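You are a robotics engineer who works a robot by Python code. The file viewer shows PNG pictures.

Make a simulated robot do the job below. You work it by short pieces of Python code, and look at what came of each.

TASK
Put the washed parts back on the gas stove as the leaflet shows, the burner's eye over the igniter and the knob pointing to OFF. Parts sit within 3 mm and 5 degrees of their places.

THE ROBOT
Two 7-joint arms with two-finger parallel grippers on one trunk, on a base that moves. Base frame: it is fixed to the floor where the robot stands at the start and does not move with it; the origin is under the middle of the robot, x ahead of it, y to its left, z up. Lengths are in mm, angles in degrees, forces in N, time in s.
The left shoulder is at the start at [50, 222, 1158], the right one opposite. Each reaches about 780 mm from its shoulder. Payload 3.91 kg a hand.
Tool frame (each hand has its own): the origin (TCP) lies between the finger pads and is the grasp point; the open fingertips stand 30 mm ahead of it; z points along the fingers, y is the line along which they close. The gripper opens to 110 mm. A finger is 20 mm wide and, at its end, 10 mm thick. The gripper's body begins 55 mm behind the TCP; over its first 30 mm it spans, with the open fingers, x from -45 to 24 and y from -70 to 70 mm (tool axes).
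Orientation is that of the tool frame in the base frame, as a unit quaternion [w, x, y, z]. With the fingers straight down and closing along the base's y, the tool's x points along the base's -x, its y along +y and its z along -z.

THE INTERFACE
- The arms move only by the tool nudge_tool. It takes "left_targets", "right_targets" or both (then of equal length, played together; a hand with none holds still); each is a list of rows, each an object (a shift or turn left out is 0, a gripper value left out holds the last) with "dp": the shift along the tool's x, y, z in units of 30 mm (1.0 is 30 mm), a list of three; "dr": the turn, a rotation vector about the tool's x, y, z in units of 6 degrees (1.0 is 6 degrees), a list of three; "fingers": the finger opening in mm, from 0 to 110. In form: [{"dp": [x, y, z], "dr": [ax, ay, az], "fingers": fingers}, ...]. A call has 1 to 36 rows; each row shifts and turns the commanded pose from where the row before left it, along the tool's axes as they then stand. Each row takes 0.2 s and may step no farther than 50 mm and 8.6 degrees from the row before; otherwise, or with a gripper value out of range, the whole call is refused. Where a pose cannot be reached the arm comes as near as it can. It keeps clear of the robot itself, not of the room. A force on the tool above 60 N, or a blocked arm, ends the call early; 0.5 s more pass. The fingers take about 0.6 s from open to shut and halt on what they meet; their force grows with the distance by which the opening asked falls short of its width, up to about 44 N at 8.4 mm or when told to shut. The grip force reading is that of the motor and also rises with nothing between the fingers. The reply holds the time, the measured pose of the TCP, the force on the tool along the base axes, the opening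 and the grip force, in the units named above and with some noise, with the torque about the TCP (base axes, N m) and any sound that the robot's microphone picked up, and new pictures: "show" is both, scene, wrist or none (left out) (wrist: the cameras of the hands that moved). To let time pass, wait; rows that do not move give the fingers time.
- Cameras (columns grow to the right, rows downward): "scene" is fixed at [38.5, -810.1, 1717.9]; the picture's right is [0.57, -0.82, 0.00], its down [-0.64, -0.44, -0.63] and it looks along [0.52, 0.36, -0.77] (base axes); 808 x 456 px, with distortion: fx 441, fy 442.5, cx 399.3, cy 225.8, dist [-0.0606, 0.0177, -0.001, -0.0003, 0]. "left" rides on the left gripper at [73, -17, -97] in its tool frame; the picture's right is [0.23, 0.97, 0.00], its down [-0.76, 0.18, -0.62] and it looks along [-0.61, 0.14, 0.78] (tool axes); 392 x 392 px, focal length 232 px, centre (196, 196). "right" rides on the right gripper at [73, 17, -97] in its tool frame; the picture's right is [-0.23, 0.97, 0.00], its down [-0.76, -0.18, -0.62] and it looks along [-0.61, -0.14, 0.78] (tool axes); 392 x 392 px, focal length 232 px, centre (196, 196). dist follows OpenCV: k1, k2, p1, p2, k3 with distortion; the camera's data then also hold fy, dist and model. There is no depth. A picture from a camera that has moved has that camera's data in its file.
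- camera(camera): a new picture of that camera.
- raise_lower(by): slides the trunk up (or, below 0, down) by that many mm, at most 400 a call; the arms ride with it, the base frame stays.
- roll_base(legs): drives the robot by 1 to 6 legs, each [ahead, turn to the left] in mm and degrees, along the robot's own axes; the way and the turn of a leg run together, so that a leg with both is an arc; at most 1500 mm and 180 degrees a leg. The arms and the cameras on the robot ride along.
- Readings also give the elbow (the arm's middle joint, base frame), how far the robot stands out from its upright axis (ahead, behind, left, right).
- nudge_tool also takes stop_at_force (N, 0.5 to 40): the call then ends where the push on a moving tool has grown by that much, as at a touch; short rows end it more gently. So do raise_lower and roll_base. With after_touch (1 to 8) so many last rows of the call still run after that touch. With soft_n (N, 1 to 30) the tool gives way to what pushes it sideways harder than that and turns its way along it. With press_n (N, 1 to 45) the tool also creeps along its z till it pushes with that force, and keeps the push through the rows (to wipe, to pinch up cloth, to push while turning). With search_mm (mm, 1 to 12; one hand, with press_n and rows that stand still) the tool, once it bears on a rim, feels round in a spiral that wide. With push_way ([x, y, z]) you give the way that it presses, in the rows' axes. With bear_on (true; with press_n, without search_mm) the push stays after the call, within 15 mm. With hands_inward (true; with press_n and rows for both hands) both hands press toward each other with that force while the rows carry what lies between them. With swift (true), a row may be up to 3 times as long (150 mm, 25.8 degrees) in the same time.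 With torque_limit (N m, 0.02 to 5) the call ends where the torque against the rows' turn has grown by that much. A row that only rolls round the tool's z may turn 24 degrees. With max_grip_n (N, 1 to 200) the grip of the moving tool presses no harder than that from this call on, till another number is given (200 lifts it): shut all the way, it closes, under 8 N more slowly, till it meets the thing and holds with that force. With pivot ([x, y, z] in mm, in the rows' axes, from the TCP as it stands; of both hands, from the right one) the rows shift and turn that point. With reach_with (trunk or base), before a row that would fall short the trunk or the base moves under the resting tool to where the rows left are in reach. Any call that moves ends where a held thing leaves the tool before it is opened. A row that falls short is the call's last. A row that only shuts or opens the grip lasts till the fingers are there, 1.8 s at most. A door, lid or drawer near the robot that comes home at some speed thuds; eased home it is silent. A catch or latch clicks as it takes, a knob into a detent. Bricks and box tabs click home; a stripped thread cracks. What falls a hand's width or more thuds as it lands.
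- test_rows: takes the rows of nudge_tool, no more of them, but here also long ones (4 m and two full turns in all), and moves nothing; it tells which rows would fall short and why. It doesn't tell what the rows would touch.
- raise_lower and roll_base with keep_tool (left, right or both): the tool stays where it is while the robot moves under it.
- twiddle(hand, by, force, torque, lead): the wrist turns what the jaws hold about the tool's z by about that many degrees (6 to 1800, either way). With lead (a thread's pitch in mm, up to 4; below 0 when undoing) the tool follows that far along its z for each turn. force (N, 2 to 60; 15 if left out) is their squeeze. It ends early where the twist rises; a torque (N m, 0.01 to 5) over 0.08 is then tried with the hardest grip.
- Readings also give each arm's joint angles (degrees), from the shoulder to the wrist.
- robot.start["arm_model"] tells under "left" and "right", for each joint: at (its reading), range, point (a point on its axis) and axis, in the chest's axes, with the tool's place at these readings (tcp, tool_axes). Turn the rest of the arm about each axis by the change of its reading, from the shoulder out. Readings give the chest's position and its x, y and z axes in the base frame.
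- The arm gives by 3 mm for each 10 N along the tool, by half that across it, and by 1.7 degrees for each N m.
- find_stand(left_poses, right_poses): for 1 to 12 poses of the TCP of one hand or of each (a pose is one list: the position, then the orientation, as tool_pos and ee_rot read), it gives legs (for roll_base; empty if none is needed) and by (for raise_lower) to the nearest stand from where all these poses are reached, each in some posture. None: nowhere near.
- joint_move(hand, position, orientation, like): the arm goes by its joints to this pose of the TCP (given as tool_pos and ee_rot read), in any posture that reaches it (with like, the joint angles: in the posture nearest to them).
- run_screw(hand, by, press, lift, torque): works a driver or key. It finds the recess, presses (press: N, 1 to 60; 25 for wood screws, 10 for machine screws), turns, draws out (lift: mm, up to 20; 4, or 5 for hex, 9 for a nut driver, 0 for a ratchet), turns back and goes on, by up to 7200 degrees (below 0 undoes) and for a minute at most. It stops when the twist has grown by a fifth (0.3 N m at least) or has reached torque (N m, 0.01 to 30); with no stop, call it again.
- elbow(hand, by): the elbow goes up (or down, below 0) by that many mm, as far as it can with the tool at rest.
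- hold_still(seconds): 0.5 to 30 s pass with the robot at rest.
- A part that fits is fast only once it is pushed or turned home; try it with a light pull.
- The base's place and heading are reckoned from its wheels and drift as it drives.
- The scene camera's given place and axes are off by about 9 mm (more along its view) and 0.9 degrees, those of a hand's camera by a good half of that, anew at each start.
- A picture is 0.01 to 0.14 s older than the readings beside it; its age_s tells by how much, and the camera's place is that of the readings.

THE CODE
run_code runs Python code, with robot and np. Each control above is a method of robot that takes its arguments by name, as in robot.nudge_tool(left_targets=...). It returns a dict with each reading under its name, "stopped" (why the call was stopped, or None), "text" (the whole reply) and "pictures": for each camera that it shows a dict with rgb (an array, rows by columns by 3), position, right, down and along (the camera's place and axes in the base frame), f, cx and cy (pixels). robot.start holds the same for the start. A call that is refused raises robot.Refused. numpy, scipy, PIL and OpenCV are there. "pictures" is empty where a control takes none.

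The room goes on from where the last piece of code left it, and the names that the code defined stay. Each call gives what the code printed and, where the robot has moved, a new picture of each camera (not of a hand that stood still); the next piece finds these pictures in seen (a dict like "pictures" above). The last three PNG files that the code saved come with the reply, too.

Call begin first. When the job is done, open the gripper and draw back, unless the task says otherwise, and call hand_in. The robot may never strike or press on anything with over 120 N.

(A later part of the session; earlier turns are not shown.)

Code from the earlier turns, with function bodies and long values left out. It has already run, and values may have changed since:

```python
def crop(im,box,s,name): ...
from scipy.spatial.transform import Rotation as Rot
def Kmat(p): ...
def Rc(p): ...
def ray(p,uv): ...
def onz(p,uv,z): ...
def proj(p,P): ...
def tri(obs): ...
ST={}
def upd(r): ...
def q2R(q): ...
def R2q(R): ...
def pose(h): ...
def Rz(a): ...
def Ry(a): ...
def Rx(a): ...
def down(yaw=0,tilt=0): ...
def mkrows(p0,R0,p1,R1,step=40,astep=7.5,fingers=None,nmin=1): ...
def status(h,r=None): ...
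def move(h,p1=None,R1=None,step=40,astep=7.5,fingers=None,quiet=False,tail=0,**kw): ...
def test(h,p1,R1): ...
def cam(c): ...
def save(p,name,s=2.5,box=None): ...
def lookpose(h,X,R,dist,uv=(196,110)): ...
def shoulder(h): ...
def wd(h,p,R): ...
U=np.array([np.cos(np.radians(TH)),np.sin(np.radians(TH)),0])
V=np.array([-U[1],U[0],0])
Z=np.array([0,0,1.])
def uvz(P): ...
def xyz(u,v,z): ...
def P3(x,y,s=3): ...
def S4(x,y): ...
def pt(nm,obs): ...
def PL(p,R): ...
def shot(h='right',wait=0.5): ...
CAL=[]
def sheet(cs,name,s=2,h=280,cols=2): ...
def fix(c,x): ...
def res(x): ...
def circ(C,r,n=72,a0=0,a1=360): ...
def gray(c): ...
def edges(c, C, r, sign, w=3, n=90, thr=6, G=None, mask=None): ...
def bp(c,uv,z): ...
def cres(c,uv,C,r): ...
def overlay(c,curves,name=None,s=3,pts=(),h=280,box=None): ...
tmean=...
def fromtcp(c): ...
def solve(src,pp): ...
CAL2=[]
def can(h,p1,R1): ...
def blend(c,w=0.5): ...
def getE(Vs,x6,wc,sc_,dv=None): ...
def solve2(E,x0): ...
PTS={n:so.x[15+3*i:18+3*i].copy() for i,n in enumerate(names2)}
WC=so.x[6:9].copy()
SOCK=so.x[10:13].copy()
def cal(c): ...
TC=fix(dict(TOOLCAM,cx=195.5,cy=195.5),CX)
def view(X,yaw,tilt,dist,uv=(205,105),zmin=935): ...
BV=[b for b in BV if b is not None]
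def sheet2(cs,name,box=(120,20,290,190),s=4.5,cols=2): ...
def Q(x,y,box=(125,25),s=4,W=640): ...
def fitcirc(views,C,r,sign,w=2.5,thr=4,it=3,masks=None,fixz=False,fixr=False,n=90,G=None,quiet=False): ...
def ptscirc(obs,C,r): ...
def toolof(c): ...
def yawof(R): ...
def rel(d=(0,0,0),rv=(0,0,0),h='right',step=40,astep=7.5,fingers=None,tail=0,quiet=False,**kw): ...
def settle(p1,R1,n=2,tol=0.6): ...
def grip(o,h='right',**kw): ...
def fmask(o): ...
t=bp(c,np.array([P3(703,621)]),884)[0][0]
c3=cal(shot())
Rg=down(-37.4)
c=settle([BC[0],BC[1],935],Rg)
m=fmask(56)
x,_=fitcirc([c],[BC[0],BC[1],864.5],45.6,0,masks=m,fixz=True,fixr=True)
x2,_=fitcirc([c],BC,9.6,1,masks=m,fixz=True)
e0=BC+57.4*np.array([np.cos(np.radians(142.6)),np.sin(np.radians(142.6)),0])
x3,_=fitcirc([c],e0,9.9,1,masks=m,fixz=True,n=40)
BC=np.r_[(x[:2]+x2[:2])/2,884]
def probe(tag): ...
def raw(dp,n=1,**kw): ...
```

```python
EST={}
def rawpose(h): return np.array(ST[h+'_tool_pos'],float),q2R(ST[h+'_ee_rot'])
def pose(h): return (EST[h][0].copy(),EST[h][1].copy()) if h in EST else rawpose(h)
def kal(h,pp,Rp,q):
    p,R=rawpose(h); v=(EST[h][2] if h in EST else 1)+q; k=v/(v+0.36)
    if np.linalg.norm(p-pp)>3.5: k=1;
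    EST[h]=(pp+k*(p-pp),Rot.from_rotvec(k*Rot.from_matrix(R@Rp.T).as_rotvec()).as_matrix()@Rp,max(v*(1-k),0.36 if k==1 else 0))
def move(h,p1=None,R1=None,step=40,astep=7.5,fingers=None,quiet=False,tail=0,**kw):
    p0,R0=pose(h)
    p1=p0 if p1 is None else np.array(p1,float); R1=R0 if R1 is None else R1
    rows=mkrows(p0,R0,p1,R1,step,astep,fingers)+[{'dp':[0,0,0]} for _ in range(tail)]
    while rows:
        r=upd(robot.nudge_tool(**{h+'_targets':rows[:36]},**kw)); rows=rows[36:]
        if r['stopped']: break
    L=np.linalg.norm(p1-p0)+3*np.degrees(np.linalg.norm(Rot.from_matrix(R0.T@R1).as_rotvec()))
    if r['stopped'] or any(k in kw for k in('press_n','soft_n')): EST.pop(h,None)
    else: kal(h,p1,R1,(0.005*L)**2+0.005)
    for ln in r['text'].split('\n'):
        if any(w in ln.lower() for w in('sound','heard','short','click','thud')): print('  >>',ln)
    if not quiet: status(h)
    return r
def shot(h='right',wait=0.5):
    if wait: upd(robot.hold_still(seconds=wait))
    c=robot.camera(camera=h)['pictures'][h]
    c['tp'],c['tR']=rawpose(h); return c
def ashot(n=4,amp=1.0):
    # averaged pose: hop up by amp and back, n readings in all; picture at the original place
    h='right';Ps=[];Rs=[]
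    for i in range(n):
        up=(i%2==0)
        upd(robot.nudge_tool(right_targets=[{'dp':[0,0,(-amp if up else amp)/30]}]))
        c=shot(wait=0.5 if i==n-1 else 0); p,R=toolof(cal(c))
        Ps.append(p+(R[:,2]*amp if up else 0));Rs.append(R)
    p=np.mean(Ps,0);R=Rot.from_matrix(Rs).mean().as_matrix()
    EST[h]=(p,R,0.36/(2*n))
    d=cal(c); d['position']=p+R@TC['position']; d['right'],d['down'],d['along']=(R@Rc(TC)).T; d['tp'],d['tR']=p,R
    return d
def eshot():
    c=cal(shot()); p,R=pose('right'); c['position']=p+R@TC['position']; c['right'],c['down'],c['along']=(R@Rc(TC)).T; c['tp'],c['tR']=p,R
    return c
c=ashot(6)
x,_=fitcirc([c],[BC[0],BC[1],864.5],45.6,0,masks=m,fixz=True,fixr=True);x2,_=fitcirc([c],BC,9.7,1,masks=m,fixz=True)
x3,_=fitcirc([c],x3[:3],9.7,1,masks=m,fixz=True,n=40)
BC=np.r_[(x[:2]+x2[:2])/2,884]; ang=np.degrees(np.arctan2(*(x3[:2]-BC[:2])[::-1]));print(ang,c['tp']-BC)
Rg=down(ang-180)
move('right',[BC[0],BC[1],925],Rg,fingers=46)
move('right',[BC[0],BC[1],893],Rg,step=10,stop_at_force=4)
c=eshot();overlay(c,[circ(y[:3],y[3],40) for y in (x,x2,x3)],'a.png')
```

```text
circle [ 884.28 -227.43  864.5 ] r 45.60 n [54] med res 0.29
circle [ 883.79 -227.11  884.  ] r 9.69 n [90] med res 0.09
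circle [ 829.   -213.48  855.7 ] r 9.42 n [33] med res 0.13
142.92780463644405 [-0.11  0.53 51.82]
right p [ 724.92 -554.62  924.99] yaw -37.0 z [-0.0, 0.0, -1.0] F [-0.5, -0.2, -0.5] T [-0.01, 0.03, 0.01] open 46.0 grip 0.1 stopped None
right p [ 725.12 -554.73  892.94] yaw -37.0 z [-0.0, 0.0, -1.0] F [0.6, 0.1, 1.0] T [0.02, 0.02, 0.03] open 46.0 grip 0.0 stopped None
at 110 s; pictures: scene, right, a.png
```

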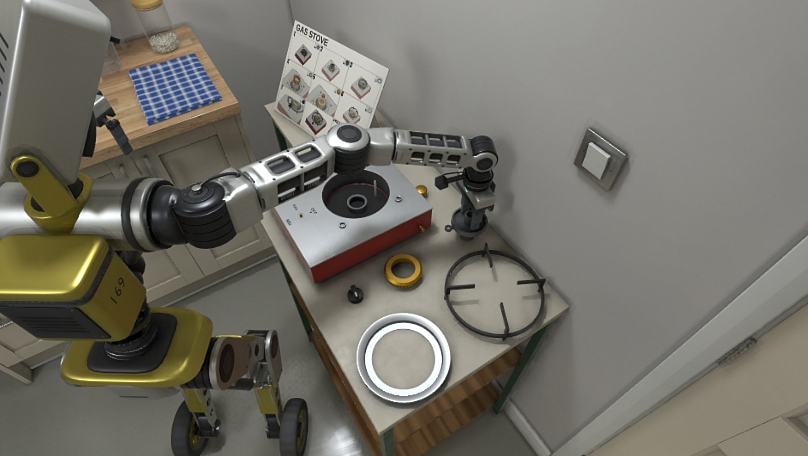

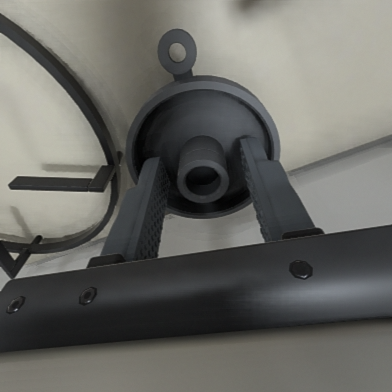

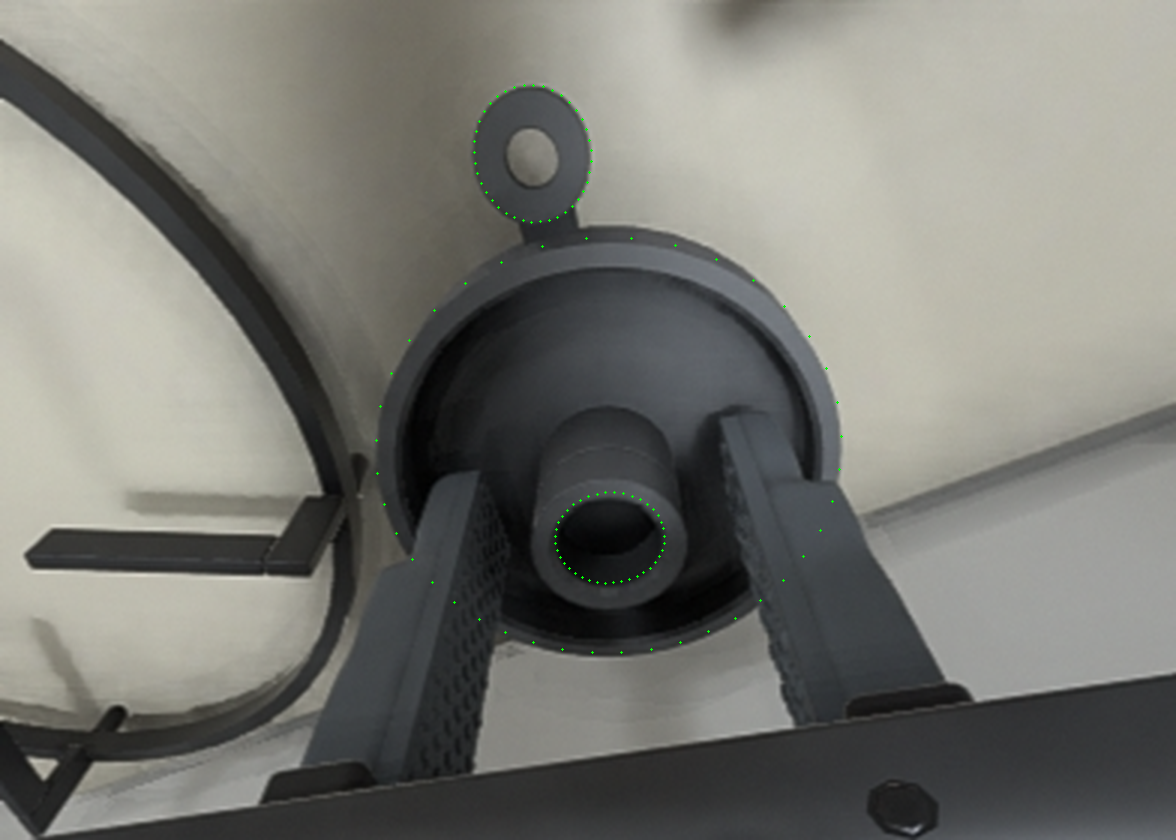

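```python
cpre=c
grip(31); grip(0)
cg=eshot()
rel([0,0,25],step=8)
r=upd(robot.hold_still(seconds=1));print(r['right_mean force'],r['right_ft_torque'])
rel(-U*30+Z*75,step=25)
cl=eshot()
def intool(c): 
    d=dict(TC); d['rgb']=c['rgb']; return d
m=fmask(26)
for cc in (cpre,cg,cl):
    d=intool(cc)
    a,_=fitcirc([d],[0,0,9],9.7,1,masks=m,fixz=True,quiet=True,w=4);b,_=fitcirc([d],[57.4,0,37.2],9.5,1,masks=m,fixz=True,n=40,quiet=True,w=4);rr,_=fitcirc([d],[0,0,28.5],45.6,1,masks=m,fixz=True,quiet=True)
    print(a,b,rr)
sheet2([cg,cl],'a.png',box=(110,10,300,230),s=4)
```

```text
right p [ 725.12 -554.73  892.94] yaw -37.0 z [-0.0, 0.0, -1.0] F [-0.5, 0.3, -0.3] T [0.01, 0.0, 0.02] open 30.8 grip 0.1 stopped None
right p [ 725.12 -554.73  892.94] yaw -37.0 z [-0.0, 0.0, -1.0] F [-0.8, -0.9, 0.4] T [0.02, -0.02, -0.04] open 27.7 grip 44.1 stopped None
right p [ 725.18 -554.71  918.02] yaw -37.0 z [-0.0, 0.001, -1.0] F [0.1, 0.0, -2.6] T [0.02, 0.02, 0.01] open 27.7 grip 43.9 stopped None
[-0.32, -0.13, -2.49] [0.03, 0.0, 0.01]
right p [ 696.72 -542.25  992.35] yaw -37.0 z [-0.002, 0.002, -1.0] F [-0.5, -0.3, -3.2] T [0.0, -0.01, 0.02] open 27.7 grip 43.9 stopped None
[-0.46 -0.36  9.    9.61] [56.66 -0.2  37.2   9.53] [-1.19 -0.38 28.5  45.79]
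[-0.39 -0.26  9.    9.65] [56.66 -0.1  37.2   9.52] [-1.17 -0.28 28.5  45.8 ]
[-0.48 -0.27  9.    9.56] [56.69 -0.1  37.2   9.47] [-1.19 -0.25 28.5  45.78]
at 117 s; pictures: scene, right, a.png
```

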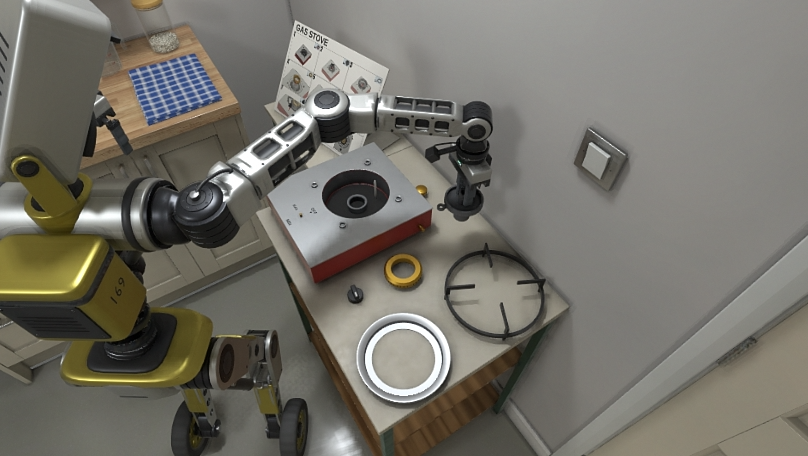

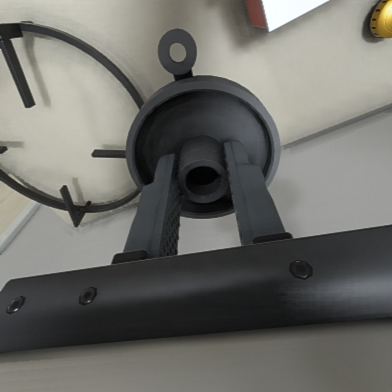

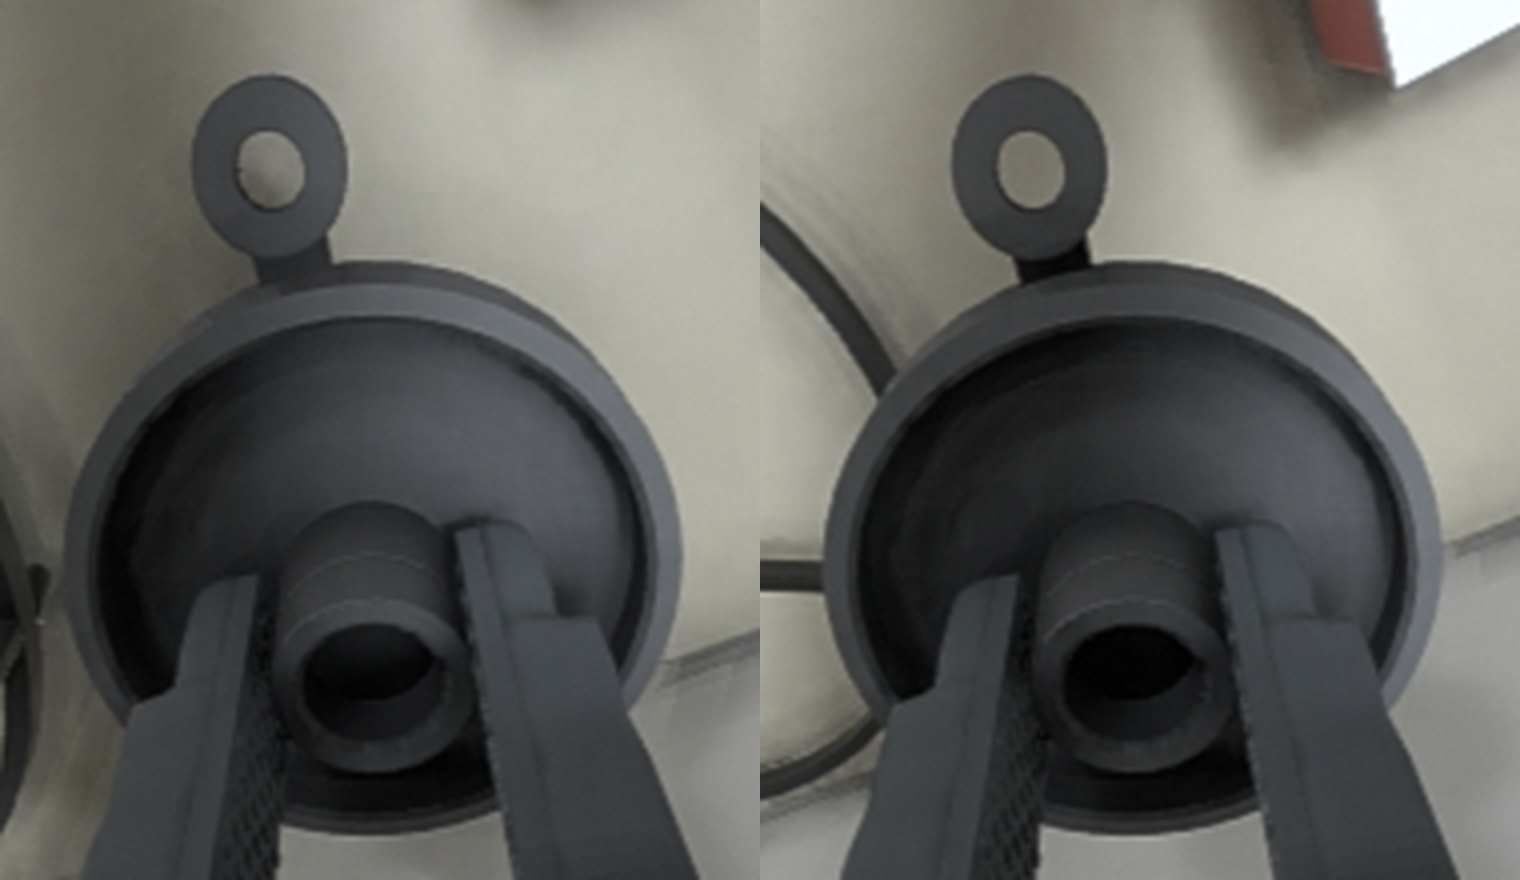

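```python
IGN=PTS['ign']; SANG=-23-1.77
CEN=np.r_[(WC[:2]+SOCK[:2])/2,0]
move('right',xyz(800,-200,1030),down(-10),step=25,astep=6)
move('right',xyz(720,-60,1030),down(70),step=25,astep=6)
Rp=down(SANG+180)
tgt=CEN-Rp@np.array([-0.6,-0.2,0])
move('right',tgt+Z*1030,Rp,step=25,astep=6)
move('right',tgt+Z*975,Rp,step=15,stop_at_force=4)
c=ashot(6)
m=fmask(26)
w,E1=fitcirc([c],WC,87.64,1,masks=m,fixz=True,fixr=True,thr=15)
overlay(c,[circ(WC,87.64),circ(SOCK,26.9),circ(IGN,3,12),circ(IGN-Z*40,3,12)]+[circ(PTS[n],10,20) for n in('FL','FR')],'a.png',pts=E1);print(ST['right_joint angles'],c['tp']-tgt)
```

```text
right p [ 659.09 -496.76 1029.2 ] yaw -10.1 z [0.004, -0.002, -1.0] F [0.1, -0.2, -2.9] T [-0.02, 0.03, -0.01] open 27.7 grip 43.8 stopped None
right p [ 639.58 -337.33 1029.63] yaw 69.9 z [-0.001, 0.002, -1.0] F [0.1, 0.5, -2.9] T [-0.02, 0.0, 0.01] open 27.7 grip 43.4 stopped None
right p [ 628.36 -269.65 1029.47] yaw 155.2 z [0.0, 0.0, -1.0] F [-1.0, 0.8, -1.6] T [0.01, 0.0, 0.03] open 27.7 grip 44.0 stopped None
right p [ 629.89 -270.67  975.37] yaw 155.1 z [-0.001, 0.001, -1.0] F [0.6, 0.7, -2.9] T [-0.04, -0.01, -0.02] open 27.7 grip 43.6 stopped None
circle [683.49  -2.12 884.88] r 87.64 n [49] med res 0.07
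[106.1, -16.7, 105.2, 107.8, 78.1, 75.7, -29.6] [ -0.21  -0.47 976.12]
at 131 s; pictures: scene, right, a.png
```

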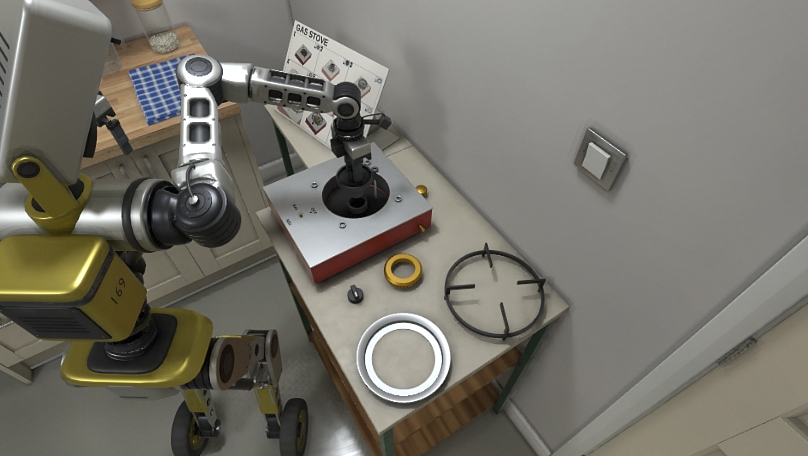

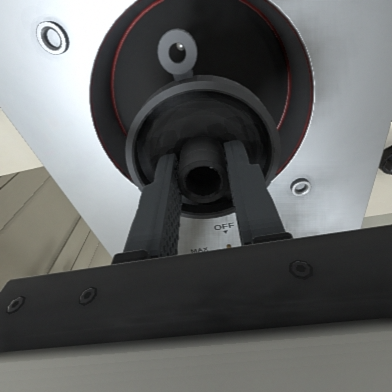

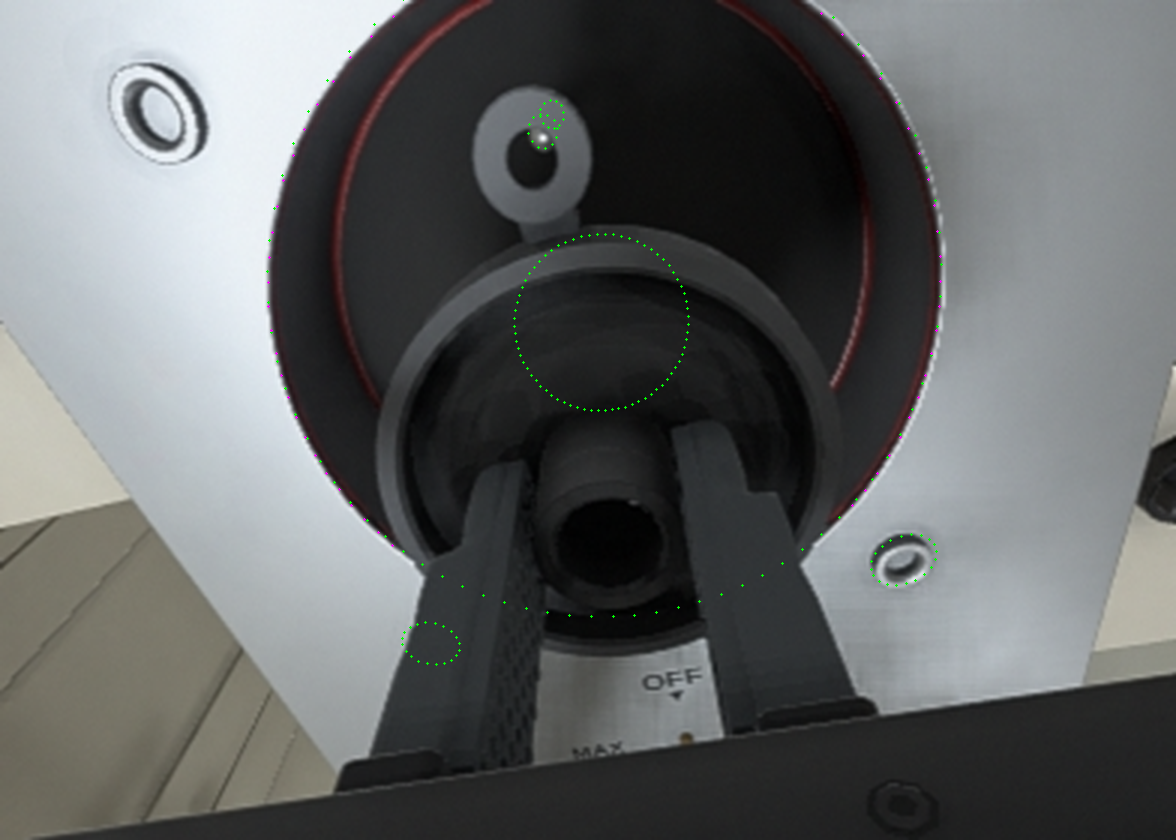

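```python
print(uvz(bp(c,np.array([P3(542,138)]),897.7)[0][0]))
CEN=xyz(683.7,-2.2,0); tgt=CEN-Rp@np.array([-0.6,-0.2,0])
move('right',tgt+Z*975,Rp)
move('right',tgt+Z*948,Rp,step=8,stop_at_force=3)
c=ashot(4)
w,E1=fitcirc([c],WC,87.64,1,masks=m,fixz=True,fixr=True,thr=15)
print(uvz(c['tp']+c['tR']@[-0.6,-0.2,90]),uvz(c['tp']+c['tR']@[56.7,-0.1,37.2]))
save(c,'a.png',10,(145,15,215,85))
```

```text
[740.81  -3.78 897.7 ]
right p [ 628.96 -269.66  974.98] yaw 155.3 z [0.0, 0.0, -1.0] F [-0.4, -0.5, -2.6] T [0.05, -0.01, -0.02] open 27.7 grip 44.1 stopped None
right p [ 629.04 -269.65  948.01] yaw 155.3 z [0.0, 0.0, -1.0] F [0.4, 0.6, -3.3] T [0.03, 0.04, -0.01] open 27.7 grip 44.4 stopped None
circle [683.57  -2.36 884.88] r 87.64 n [54] med res 0.11
[683.64  -2.73 858.26] [740.91  -4.32 911.07]
at 135 s; pictures: scene, right, a.png
```

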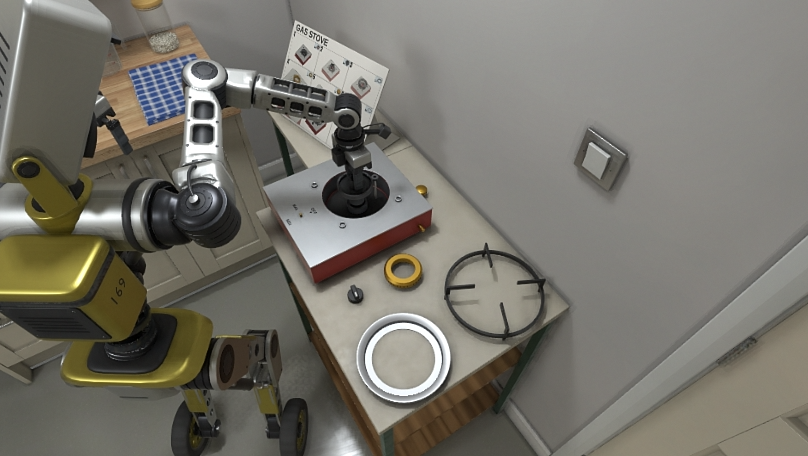

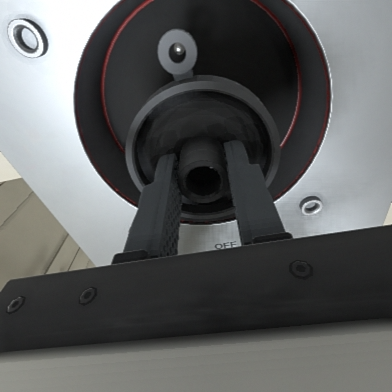

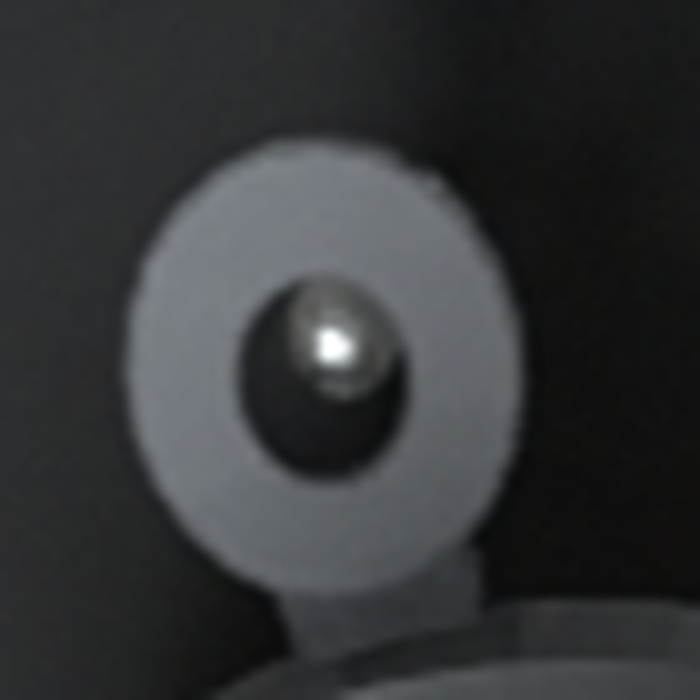

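```python
print(uvz(bp(c,np.array([Q(336,345,(145,15),10,9999)]),897.7)[0][0]))
p,R=pose('right'); move('right',p+V*0.35,R)
p,R=pose('right')
r=move('right',[p[0],p[1],905],R,step=2.0,stop_at_force=5); print(r['text'])
r=upd(robot.hold_still(seconds=1));print(r['right_mean force'])
c=cal(shot());save(c,'a.png',3,(0,0,392,280))
```

```text
[740.98  -4.02 897.7 ]
right p [ 629.11 -269.74  948.15] yaw 155.5 z [0.0, 0.0, -1.0] F [0.4, 0.1, -3.2] T [0.01, -0.02, 0.0] open 27.7 grip 44.0 stopped None
right p [ 630.9 -270.   923.2] yaw 155.5 z [0.003, -0.005, -1.0] F [0.6, 0.1, -2.6] T [0.01, -0.02, 0.02] open 27.7 grip 44.0 stopped stopped in row 16 (right hand): the force on the tool changed by as much as was asked; the commanded pose now lies on the row's line, as far along as the tool got
time_s: 139.3
left_tool_pos: [304.1, 177.4, 1101.8]
left_ee_rot: [-0.001, -0.114, 0.993, 0.0]
left_ft_force: [-0.7, -0.2, 0.2]
left_ft_torque: [-0.02, 0.02, 0.0]
left_opening: 110.0
left_grip_force: 0.0
left_joint angles: [110.2, 40.2, -84.2, 120.0, -66.9, 98.2, -117.5]
left_elbow: [103.0, 382.8, 1242.9]
right_tool_pos: [630.9, -270.0, 923.2]
right_ee_rot: [0.002, 0.977, -0.212, 0.002]
right_ft_force: [0.6, 0.1, -2.6]
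right_ft_torque: [0.01, -0.02, 0.02]
right_opening: 27.7
right_grip_force: 44.0
right_joint angles: [101.2, -15.4, 110.5, 107.2, 84.4, 70.1, -31.5]
right_elbow: [463.4, -55.2, 1204.3]
right joints allow a turn about the tool's z of: [200.0, -140.0]
trunk travel left (down, up): [-400.0, 83.0]
robot x, y, heading: [89.9, -108.3, 32.8]
stands out: [423.0, 293.0, 460.0, 529.0]
chest position: [90.8, -102.4, 1157.5]
chest axes: [[0.8399, 0.5427, -0.0001], [-0.5427, 0.8399, 0.0002], [0.0002, -0.0001, 1.0]]
stopped in row 16 (right hand): the force on the tool changed by as much as was asked; the commanded pose now lies on the row's line, as far along as the tool got
[0.02, -0.03, -2.82]
at 141 s; pictures: scene, right, a.png
```

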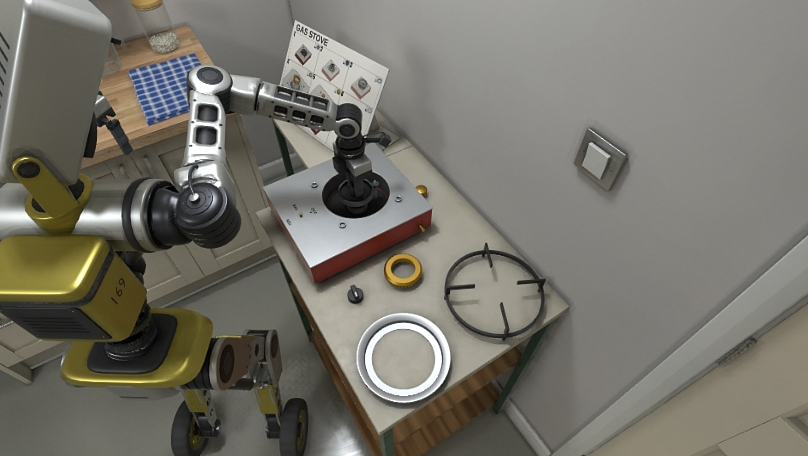

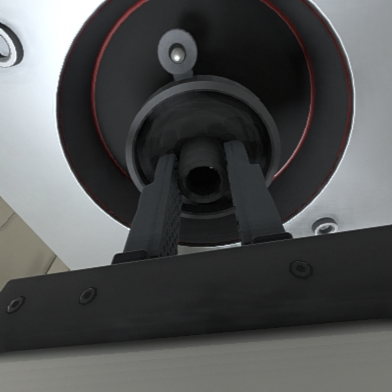

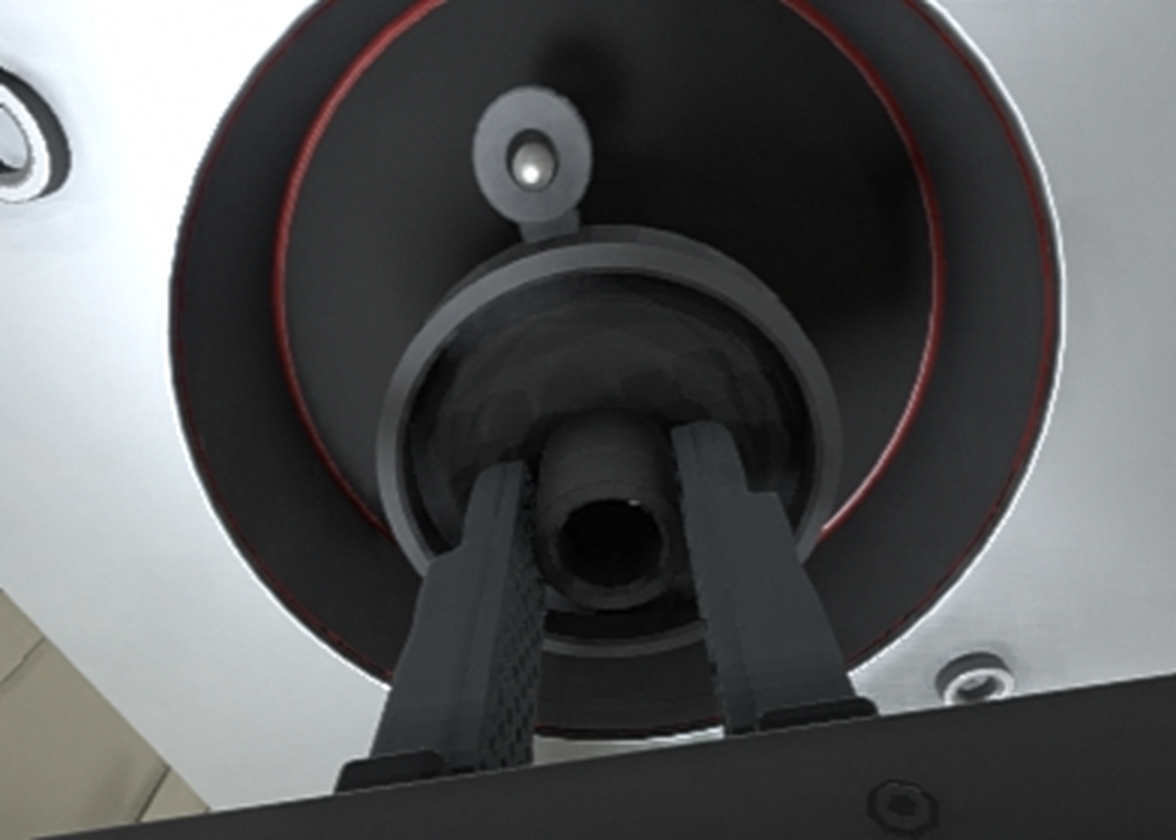

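```python
pt('igniter base',[(cal(CAL2[1]),P3(394,268)),(cal(CAL2[2]),P3(567,353)),(cal(CAL[0]),P3(640,421))])
vs=[cal(k) for k in CAL2[1:3]]
for c_,uv in ((vs[0],(548,284)),(vs[1],(625,280))):
    print([round(float(np.linalg.norm(bp(c_,np.array([P3(*uv)]),z)[0][0][:2]-SOCK[:2])),1) for z in (826,828,830,832,834,836)])
for i in range(3):
    raw([0,0,-0.8]); r=upd(robot.hold_still(seconds=0.6)); print(r['right_tool_pos'],r['right_mean force'],r['right_ft_torque'])
    if r['right_mean force'][2]>3: break
```

```text
igniter base [ 682.65 -293.54  828.86] [743.08  -3.47 828.86] [0.4, 0.4, 0.4]
[26.7, 24.8, 22.9, 20.9, 19.0, 17.1]
[24.1, 22.7, 21.3, 19.9, 18.5, 17.1]
[630.5, -269.5, 923.2] [0.4, -0.65, -0.55] [-0.05, -0.03, -0.01]
[630.6, -269.5, 923.2] [0.2, -1.02, 2.24] [-0.01, -0.03, 0.01]
[630.6, -269.5, 923.2] [-0.1, -0.27, 4.74] [0.05, 0.03, 0.03]
at 144 s; pictures: scene
```

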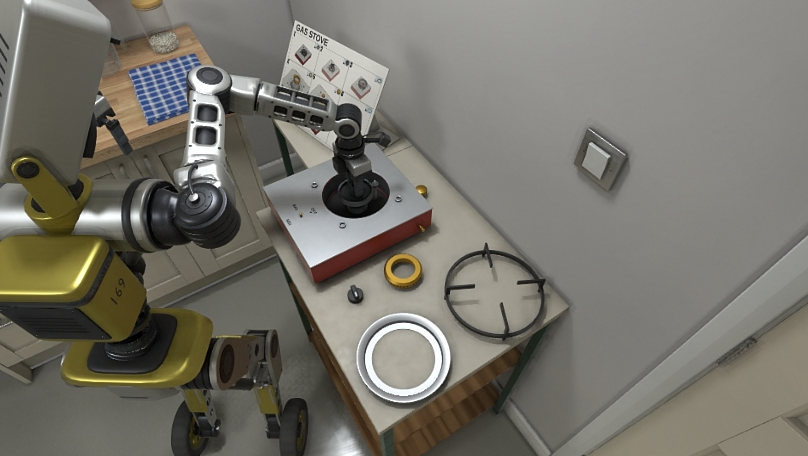

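```python
raw([0,0,1.2]); grip(46)
EST.pop('right',None)
rel([0,0,45],step=12)
rel([0,0,45],fingers=110)
c=ashot(4)
w,_=fitcirc([c],WC,87.64,1,fixz=True,fixr=True,thr=15)
b,_=fitcirc([c],[CEN[0],CEN[1],914],9.7,1,fixz=True); b2,_=fitcirc([c],[CEN[0],CEN[1],894.5],45.6,-1,fixz=True)
save(c,'a.png',3,(0,0,392,280))
```

```text
right p [ 630.4 -269.5  923.2] yaw 155.5 z [0.002, -0.002, -1.0] F [0.5, 0.4, 0.5] T [0.0, 0.0, 0.03] open 45.2 grip 0.1 stopped None
right p [ 629.88 -270.17  966.86] yaw 155.5 z [0.002, -0.002, -1.0] F [0.1, -0.1, 0.3] T [-0.03, 0.0, 0.02] open 45.2 grip 0.0 stopped None
right p [ 629.7  -270.23 1011.31] yaw 155.5 z [0.002, -0.004, -1.0] F [0.4, -0.5, 0.7] T [0.0, -0.02, -0.01] open 109.7 grip 0.1 stopped None
circle [684.35  -2.44 884.88] r 87.64 n [76] med res 0.09
circle [684.36  -1.72 914.  ] r 9.57 n [90] med res 0.10
circle [683.99  -1.76 894.5 ] r 45.94 n [83] med res 0.07
at 150 s; pictures: scene, right, a.png
```

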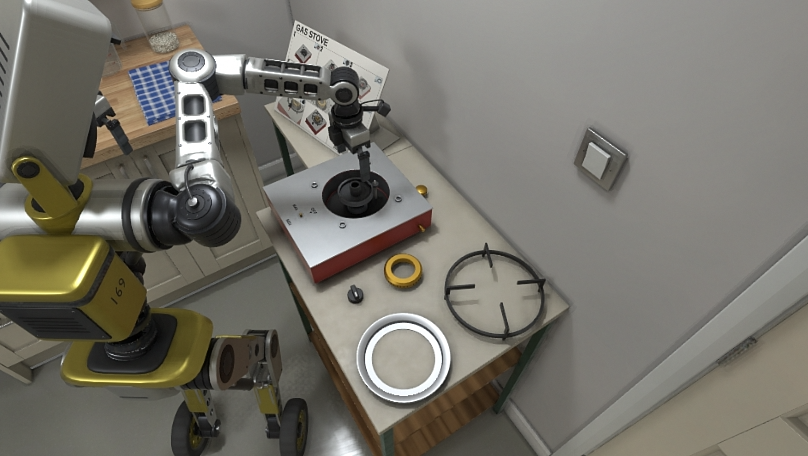

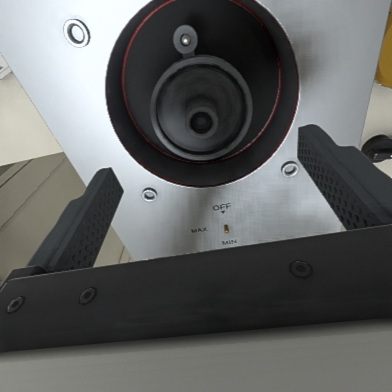

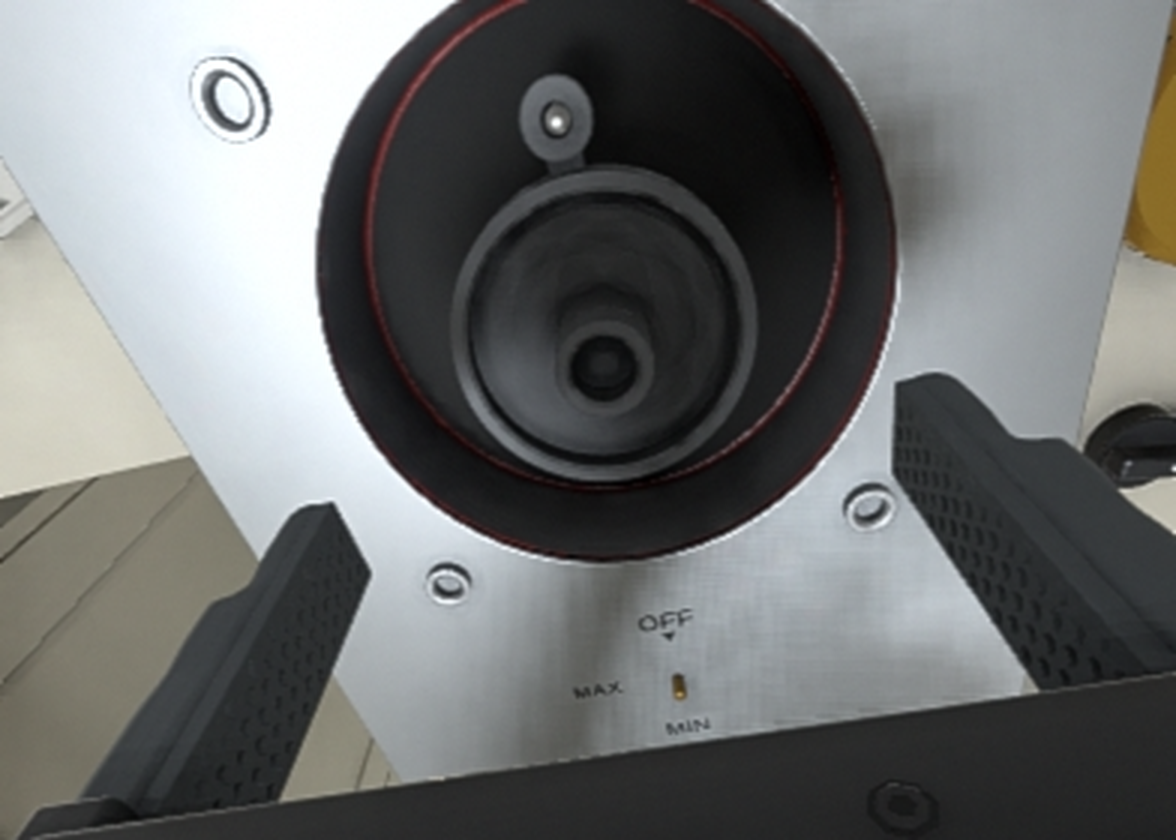

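```python
move('right',xyz(660,-250,1040),down(90))
T=xyz(548,-415,815)
TV=[]
for a in ((T,40,0,330),(T,-40,0,330),(T,67,-35,300),(T+xyz(0,-60,0),67,-60,230)):
    v_=view(*a,zmin=850 if a[2]<-50 else 935)
    if v_ is not None: TV.append(v_); print(ST['right_joint angles'],ST['right_elbow'])
sheet(TV[:2],'a.png',3,cols=1);sheet(TV[2:],'b.png',3,cols=1)
```

```text
right p [ 508.59 -487.25 1040.09] yaw 90.0 z [-0.003, 0.003, -1.0] F [-0.3, 0.8, -0.1] T [0.0, -0.01, 0.01] open 109.7 grip 0.1 stopped None
right p [ 324.16 -615.33 1037.57] yaw 40.1 z [-0.002, -0.001, -1.0] F [0.6, -0.1, -0.7] T [-0.01, 0.02, 0.01] open 109.7 grip 0.1 stopped None
[120.6, 51.5, 65.0, 110.8, 72.6, 83.5, 7.2] [501.0, -390.1, 1252.9]
right p [ 321.97 -579.12 1038.24] yaw -40.2 z [0.002, -0.001, -1.0] F [-0.1, 0.6, 0.6] T [-0.01, 0.01, 0.01] open 109.7 grip 0.0 stopped None
[111.1, 48.9, 67.8, 119.2, 75.1, 88.4, 82.3] [519.0, -370.7, 1231.1]
too low 933.2034526238442 [ 549.84 -540.35  963.51]
too low 836.5776780056893 [ 552.4  -583.26  880.68]
Traceback (most recent call last):
  File "code37", line 8, in <module>
    sheet(TV[:2],'a.png',3,cols=1);sheet(TV[2:],'b.png',3,cols=1)
                                   ~~~~~^^^^^^^^^^^^^^^^^^^^^^^^^
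  File "code15", line 6, in sheet
    W,H=ims[0].size; out=Image.new('RGB',(W*cols,H*((len(ims)+cols-1)//cols)))
        ~~~^^^
IndexError: list index out of range
at 158 s; pictures: scene, right, a.png
```

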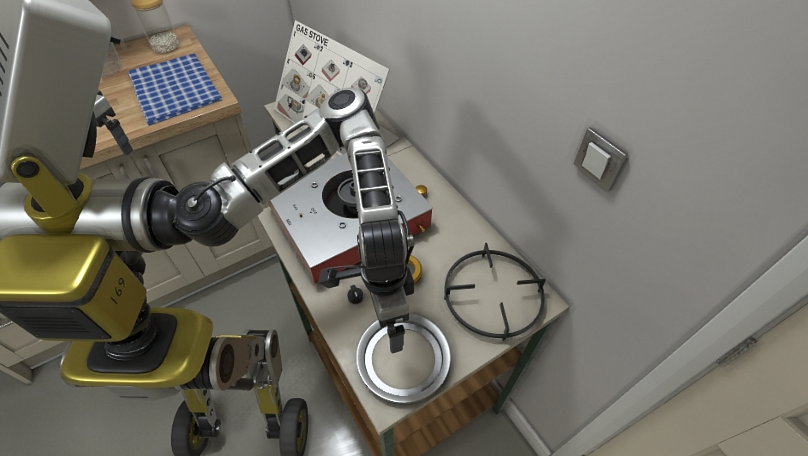

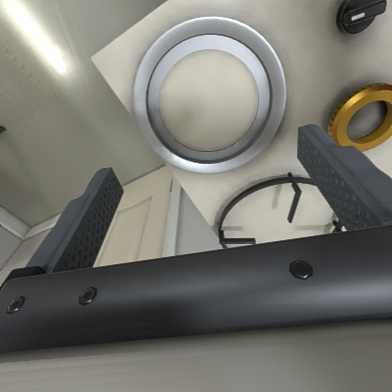

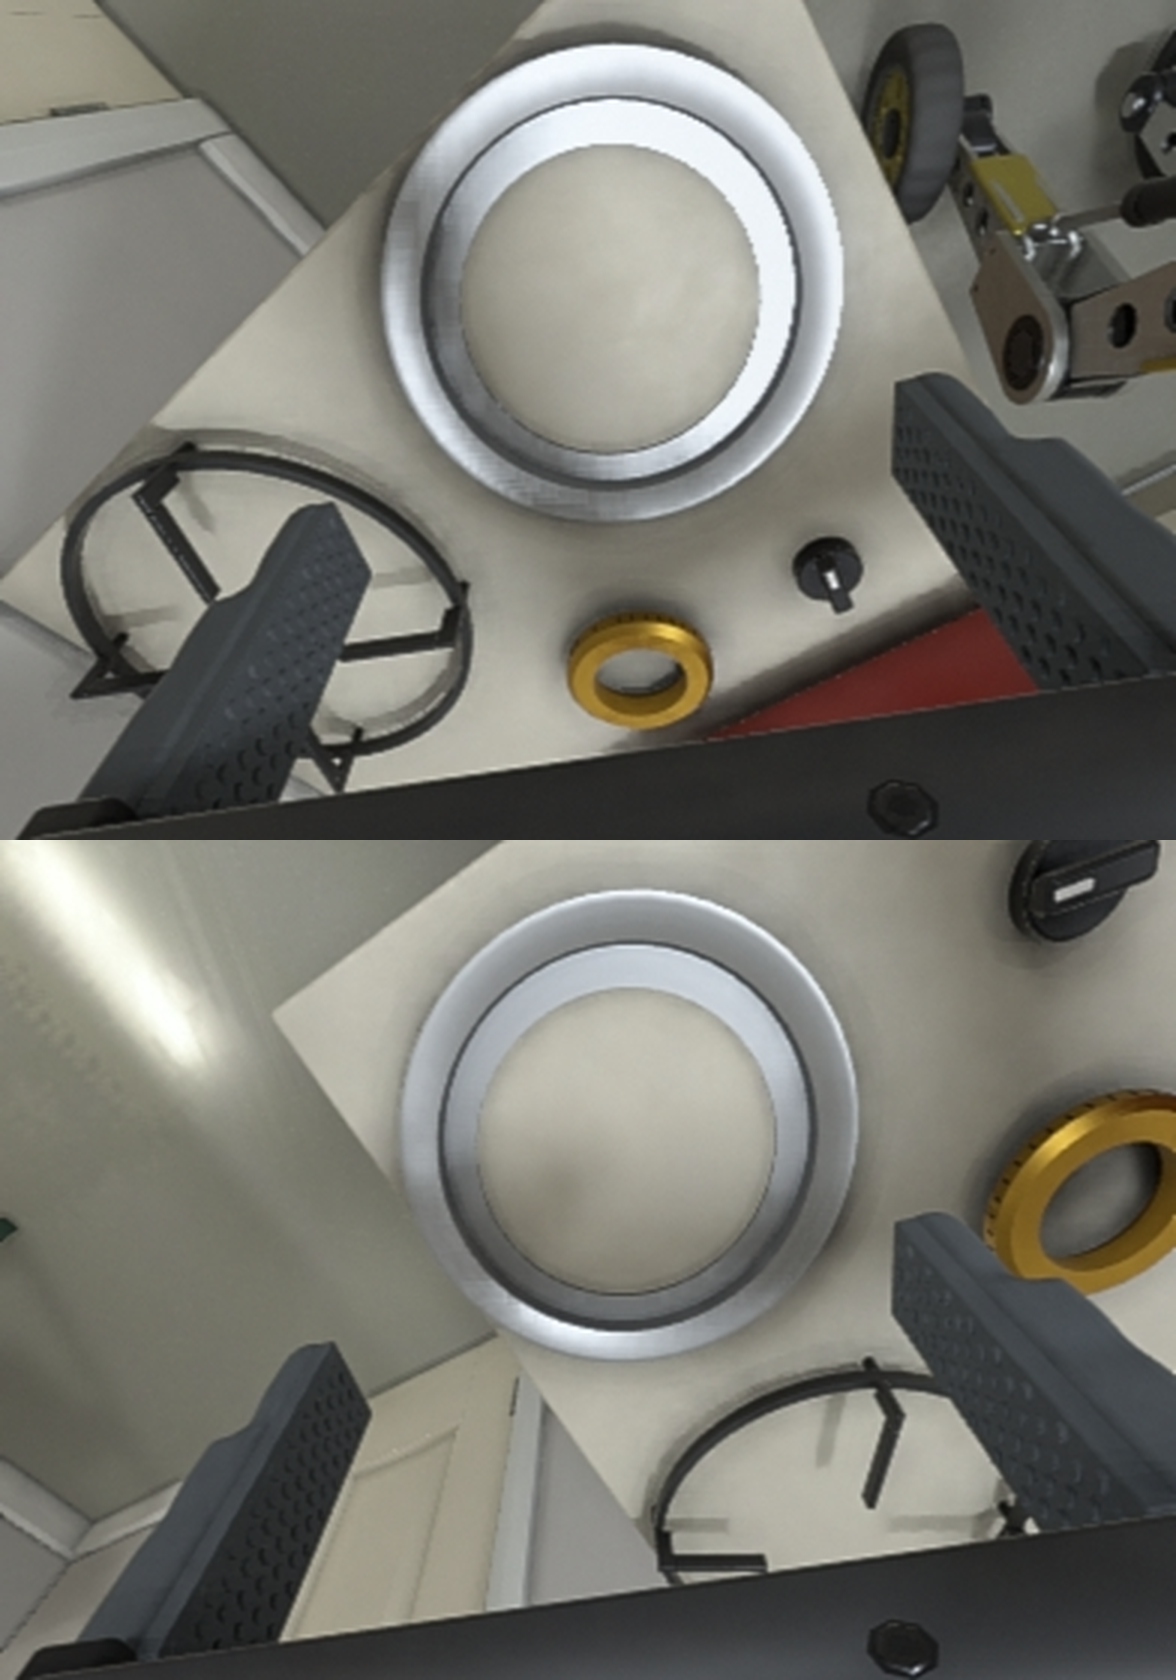

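```python
for a in ((T,40,-30,300),(T+xyz(-20,-20,0),25,-58,240)):
    v_=view(*a,zmin=838 if a[2]<-50 else 920)
    if v_ is not None: TV.append(v_); print(ST['right_joint angles'],ST['right_elbow'])
sheet(TV[2:],'b.png',3,cols=1)
```

```text
right hand would fall short: row 11 (row 11: joint 6 at its end (1 is at the shoulder); short by 8.0 mm and 5.0 degrees; another posture of the arm reaches the last pose; with reach_with the robot looks for a place from which the rows are in reach)
right p [ 212.25 -660.05  886.72] yaw 25.1 z [0.768, 0.357, -0.531] F [0.3, 0.3, -0.1] T [0.0, 0.0, 0.02] open 109.7 grip 0.1 stopped None
[95.5, 119.9, 120.2, 59.5, 84.9, 115.4, 11.6] [254.9, -560.0, 1132.1]
at 162 s; pictures: scene, right, b.png
```

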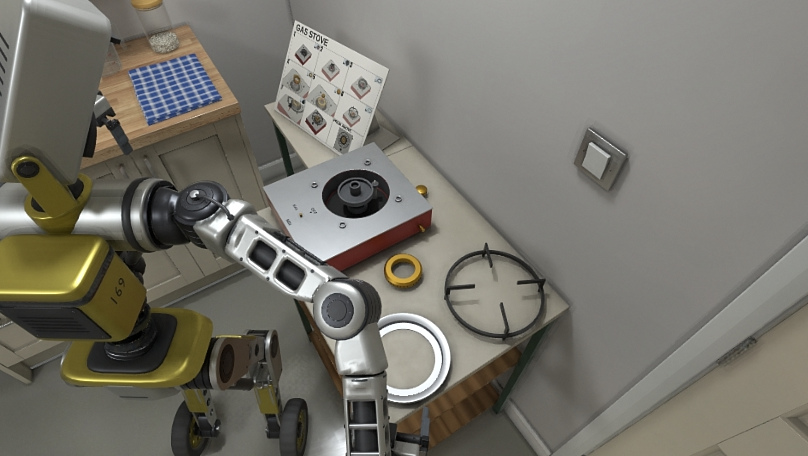

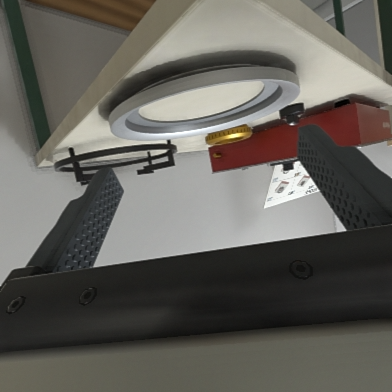

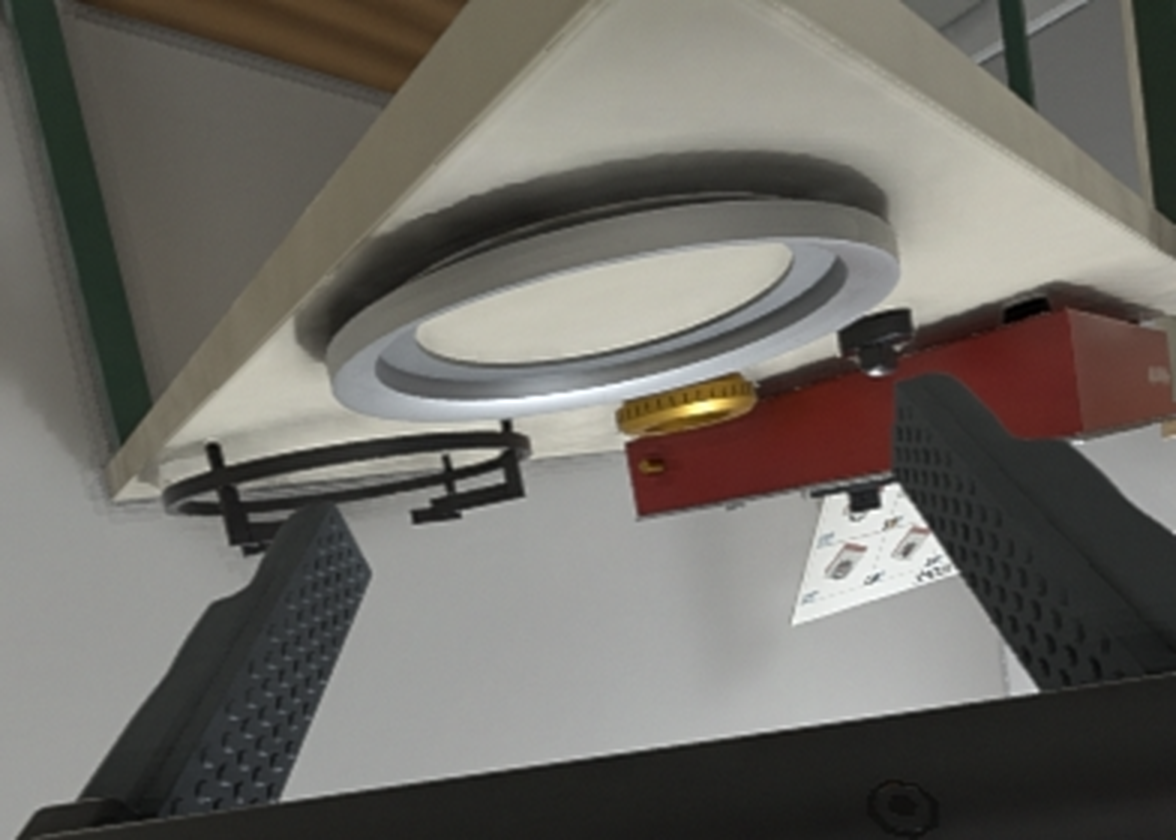

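```python
A_=TV
def PP(l): return [P3(*p) for p in l]
o_top=ptscirc([(A_[0],PP([(383,290),(844,275),(615,43),(612,521)])),(A_[1],PP([(401,290),(859,275),(632,49),(625,520)])),(A_[2],PP([(331,385),(899,262),(450,421),(600,270-5),(800,232)]))],T,104)
i_top=ptscirc([(A_[0],PP([(421,295),(802,285),(612,96),(611,491)])),(A_[1],PP([(440,295),(818,280),(630,101),(625,491)])),(A_[2],PP([(376,368),(848,266),(480,398),(700,368)]))],T,84)
hole=ptscirc([(A_[0],PP([(461,297),(762,295),(612,143),(611,452)])),(A_[1],PP([(477,303),(777,295),(628,147),(626,453)])),(A_[2],PP([(416,333),(793,255),(500,365),(700,325)]))],T,68)
for P_,nm in (([(326,362),(500,241),(700,203),(880,218)],'flange bottom'),([(450,257),(600,208),(760,192)],'spigot bottom'),([(390,352),(500,373),(700,343),(835,262)],'inner wall bottom')):
    for z in (800,803,806,809,812,815):
        print(nm,z,np.linalg.norm(bp(A_[2],np.array(PP(P_)),z)[0][:,:2]-o_top[:2],axis=1))
overlay(A_[2],[circ(y[:3],y[3],90) for y in (o_top,i_top,hole)],'a.png',s=6,box=(100,45,310,150))
save(A_[2],'b.png',6,(100,45,310,150))
```

```text
manual [ 554.52 -413.22  819.41] 99.3624664563635 3.6100512773693003
manual [ 554.16 -412.77  814.64] 83.84871918166442 5.704681331458158
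manual [ 555.33 -413.63  801.5 ] 68.46131804906257 0.6708198299255675
flange bottom 800 [106.43  78.28  75.8   95.15]
flange bottom 803 [103.23  85.1   82.41  94.93]
flange bottom 806 [101.12  92.01  89.18  95.73]
flange bottom 809 [100.15  99.01  96.09  97.53]
flange bottom 812 [100.37 106.06 103.11 100.27]
flange bottom 815 [101.76 113.16 110.22 103.88]
spigot bottom 800 [81.43 80.47 82.12]
spigot bottom 803 [87.47 87.62 87.63]
spigot bottom 806 [93.74 94.78 93.47]
spigot bottom 809 [100.21 101.94  99.6 ]
spigot bottom 812 [106.83 109.1  105.95]
spigot bottom 815 [113.58 116.26 112.49]
inner wall bottom 800 [ 82.83  88.85 105.84  87.54]
inner wall bottom 803 [80.2  77.52 92.53 83.69]
inner wall bottom 806 [78.96 66.85 79.48 81.2 ]
inner wall bottom 809 [79.19 57.24 66.85 80.2 ]
inner wall bottom 812 [80.87 49.28 54.93 80.74]
inner wall bottom 815 [83.91 43.9  44.29 82.78]
at 162 s; pictures: a.png, b.png
```

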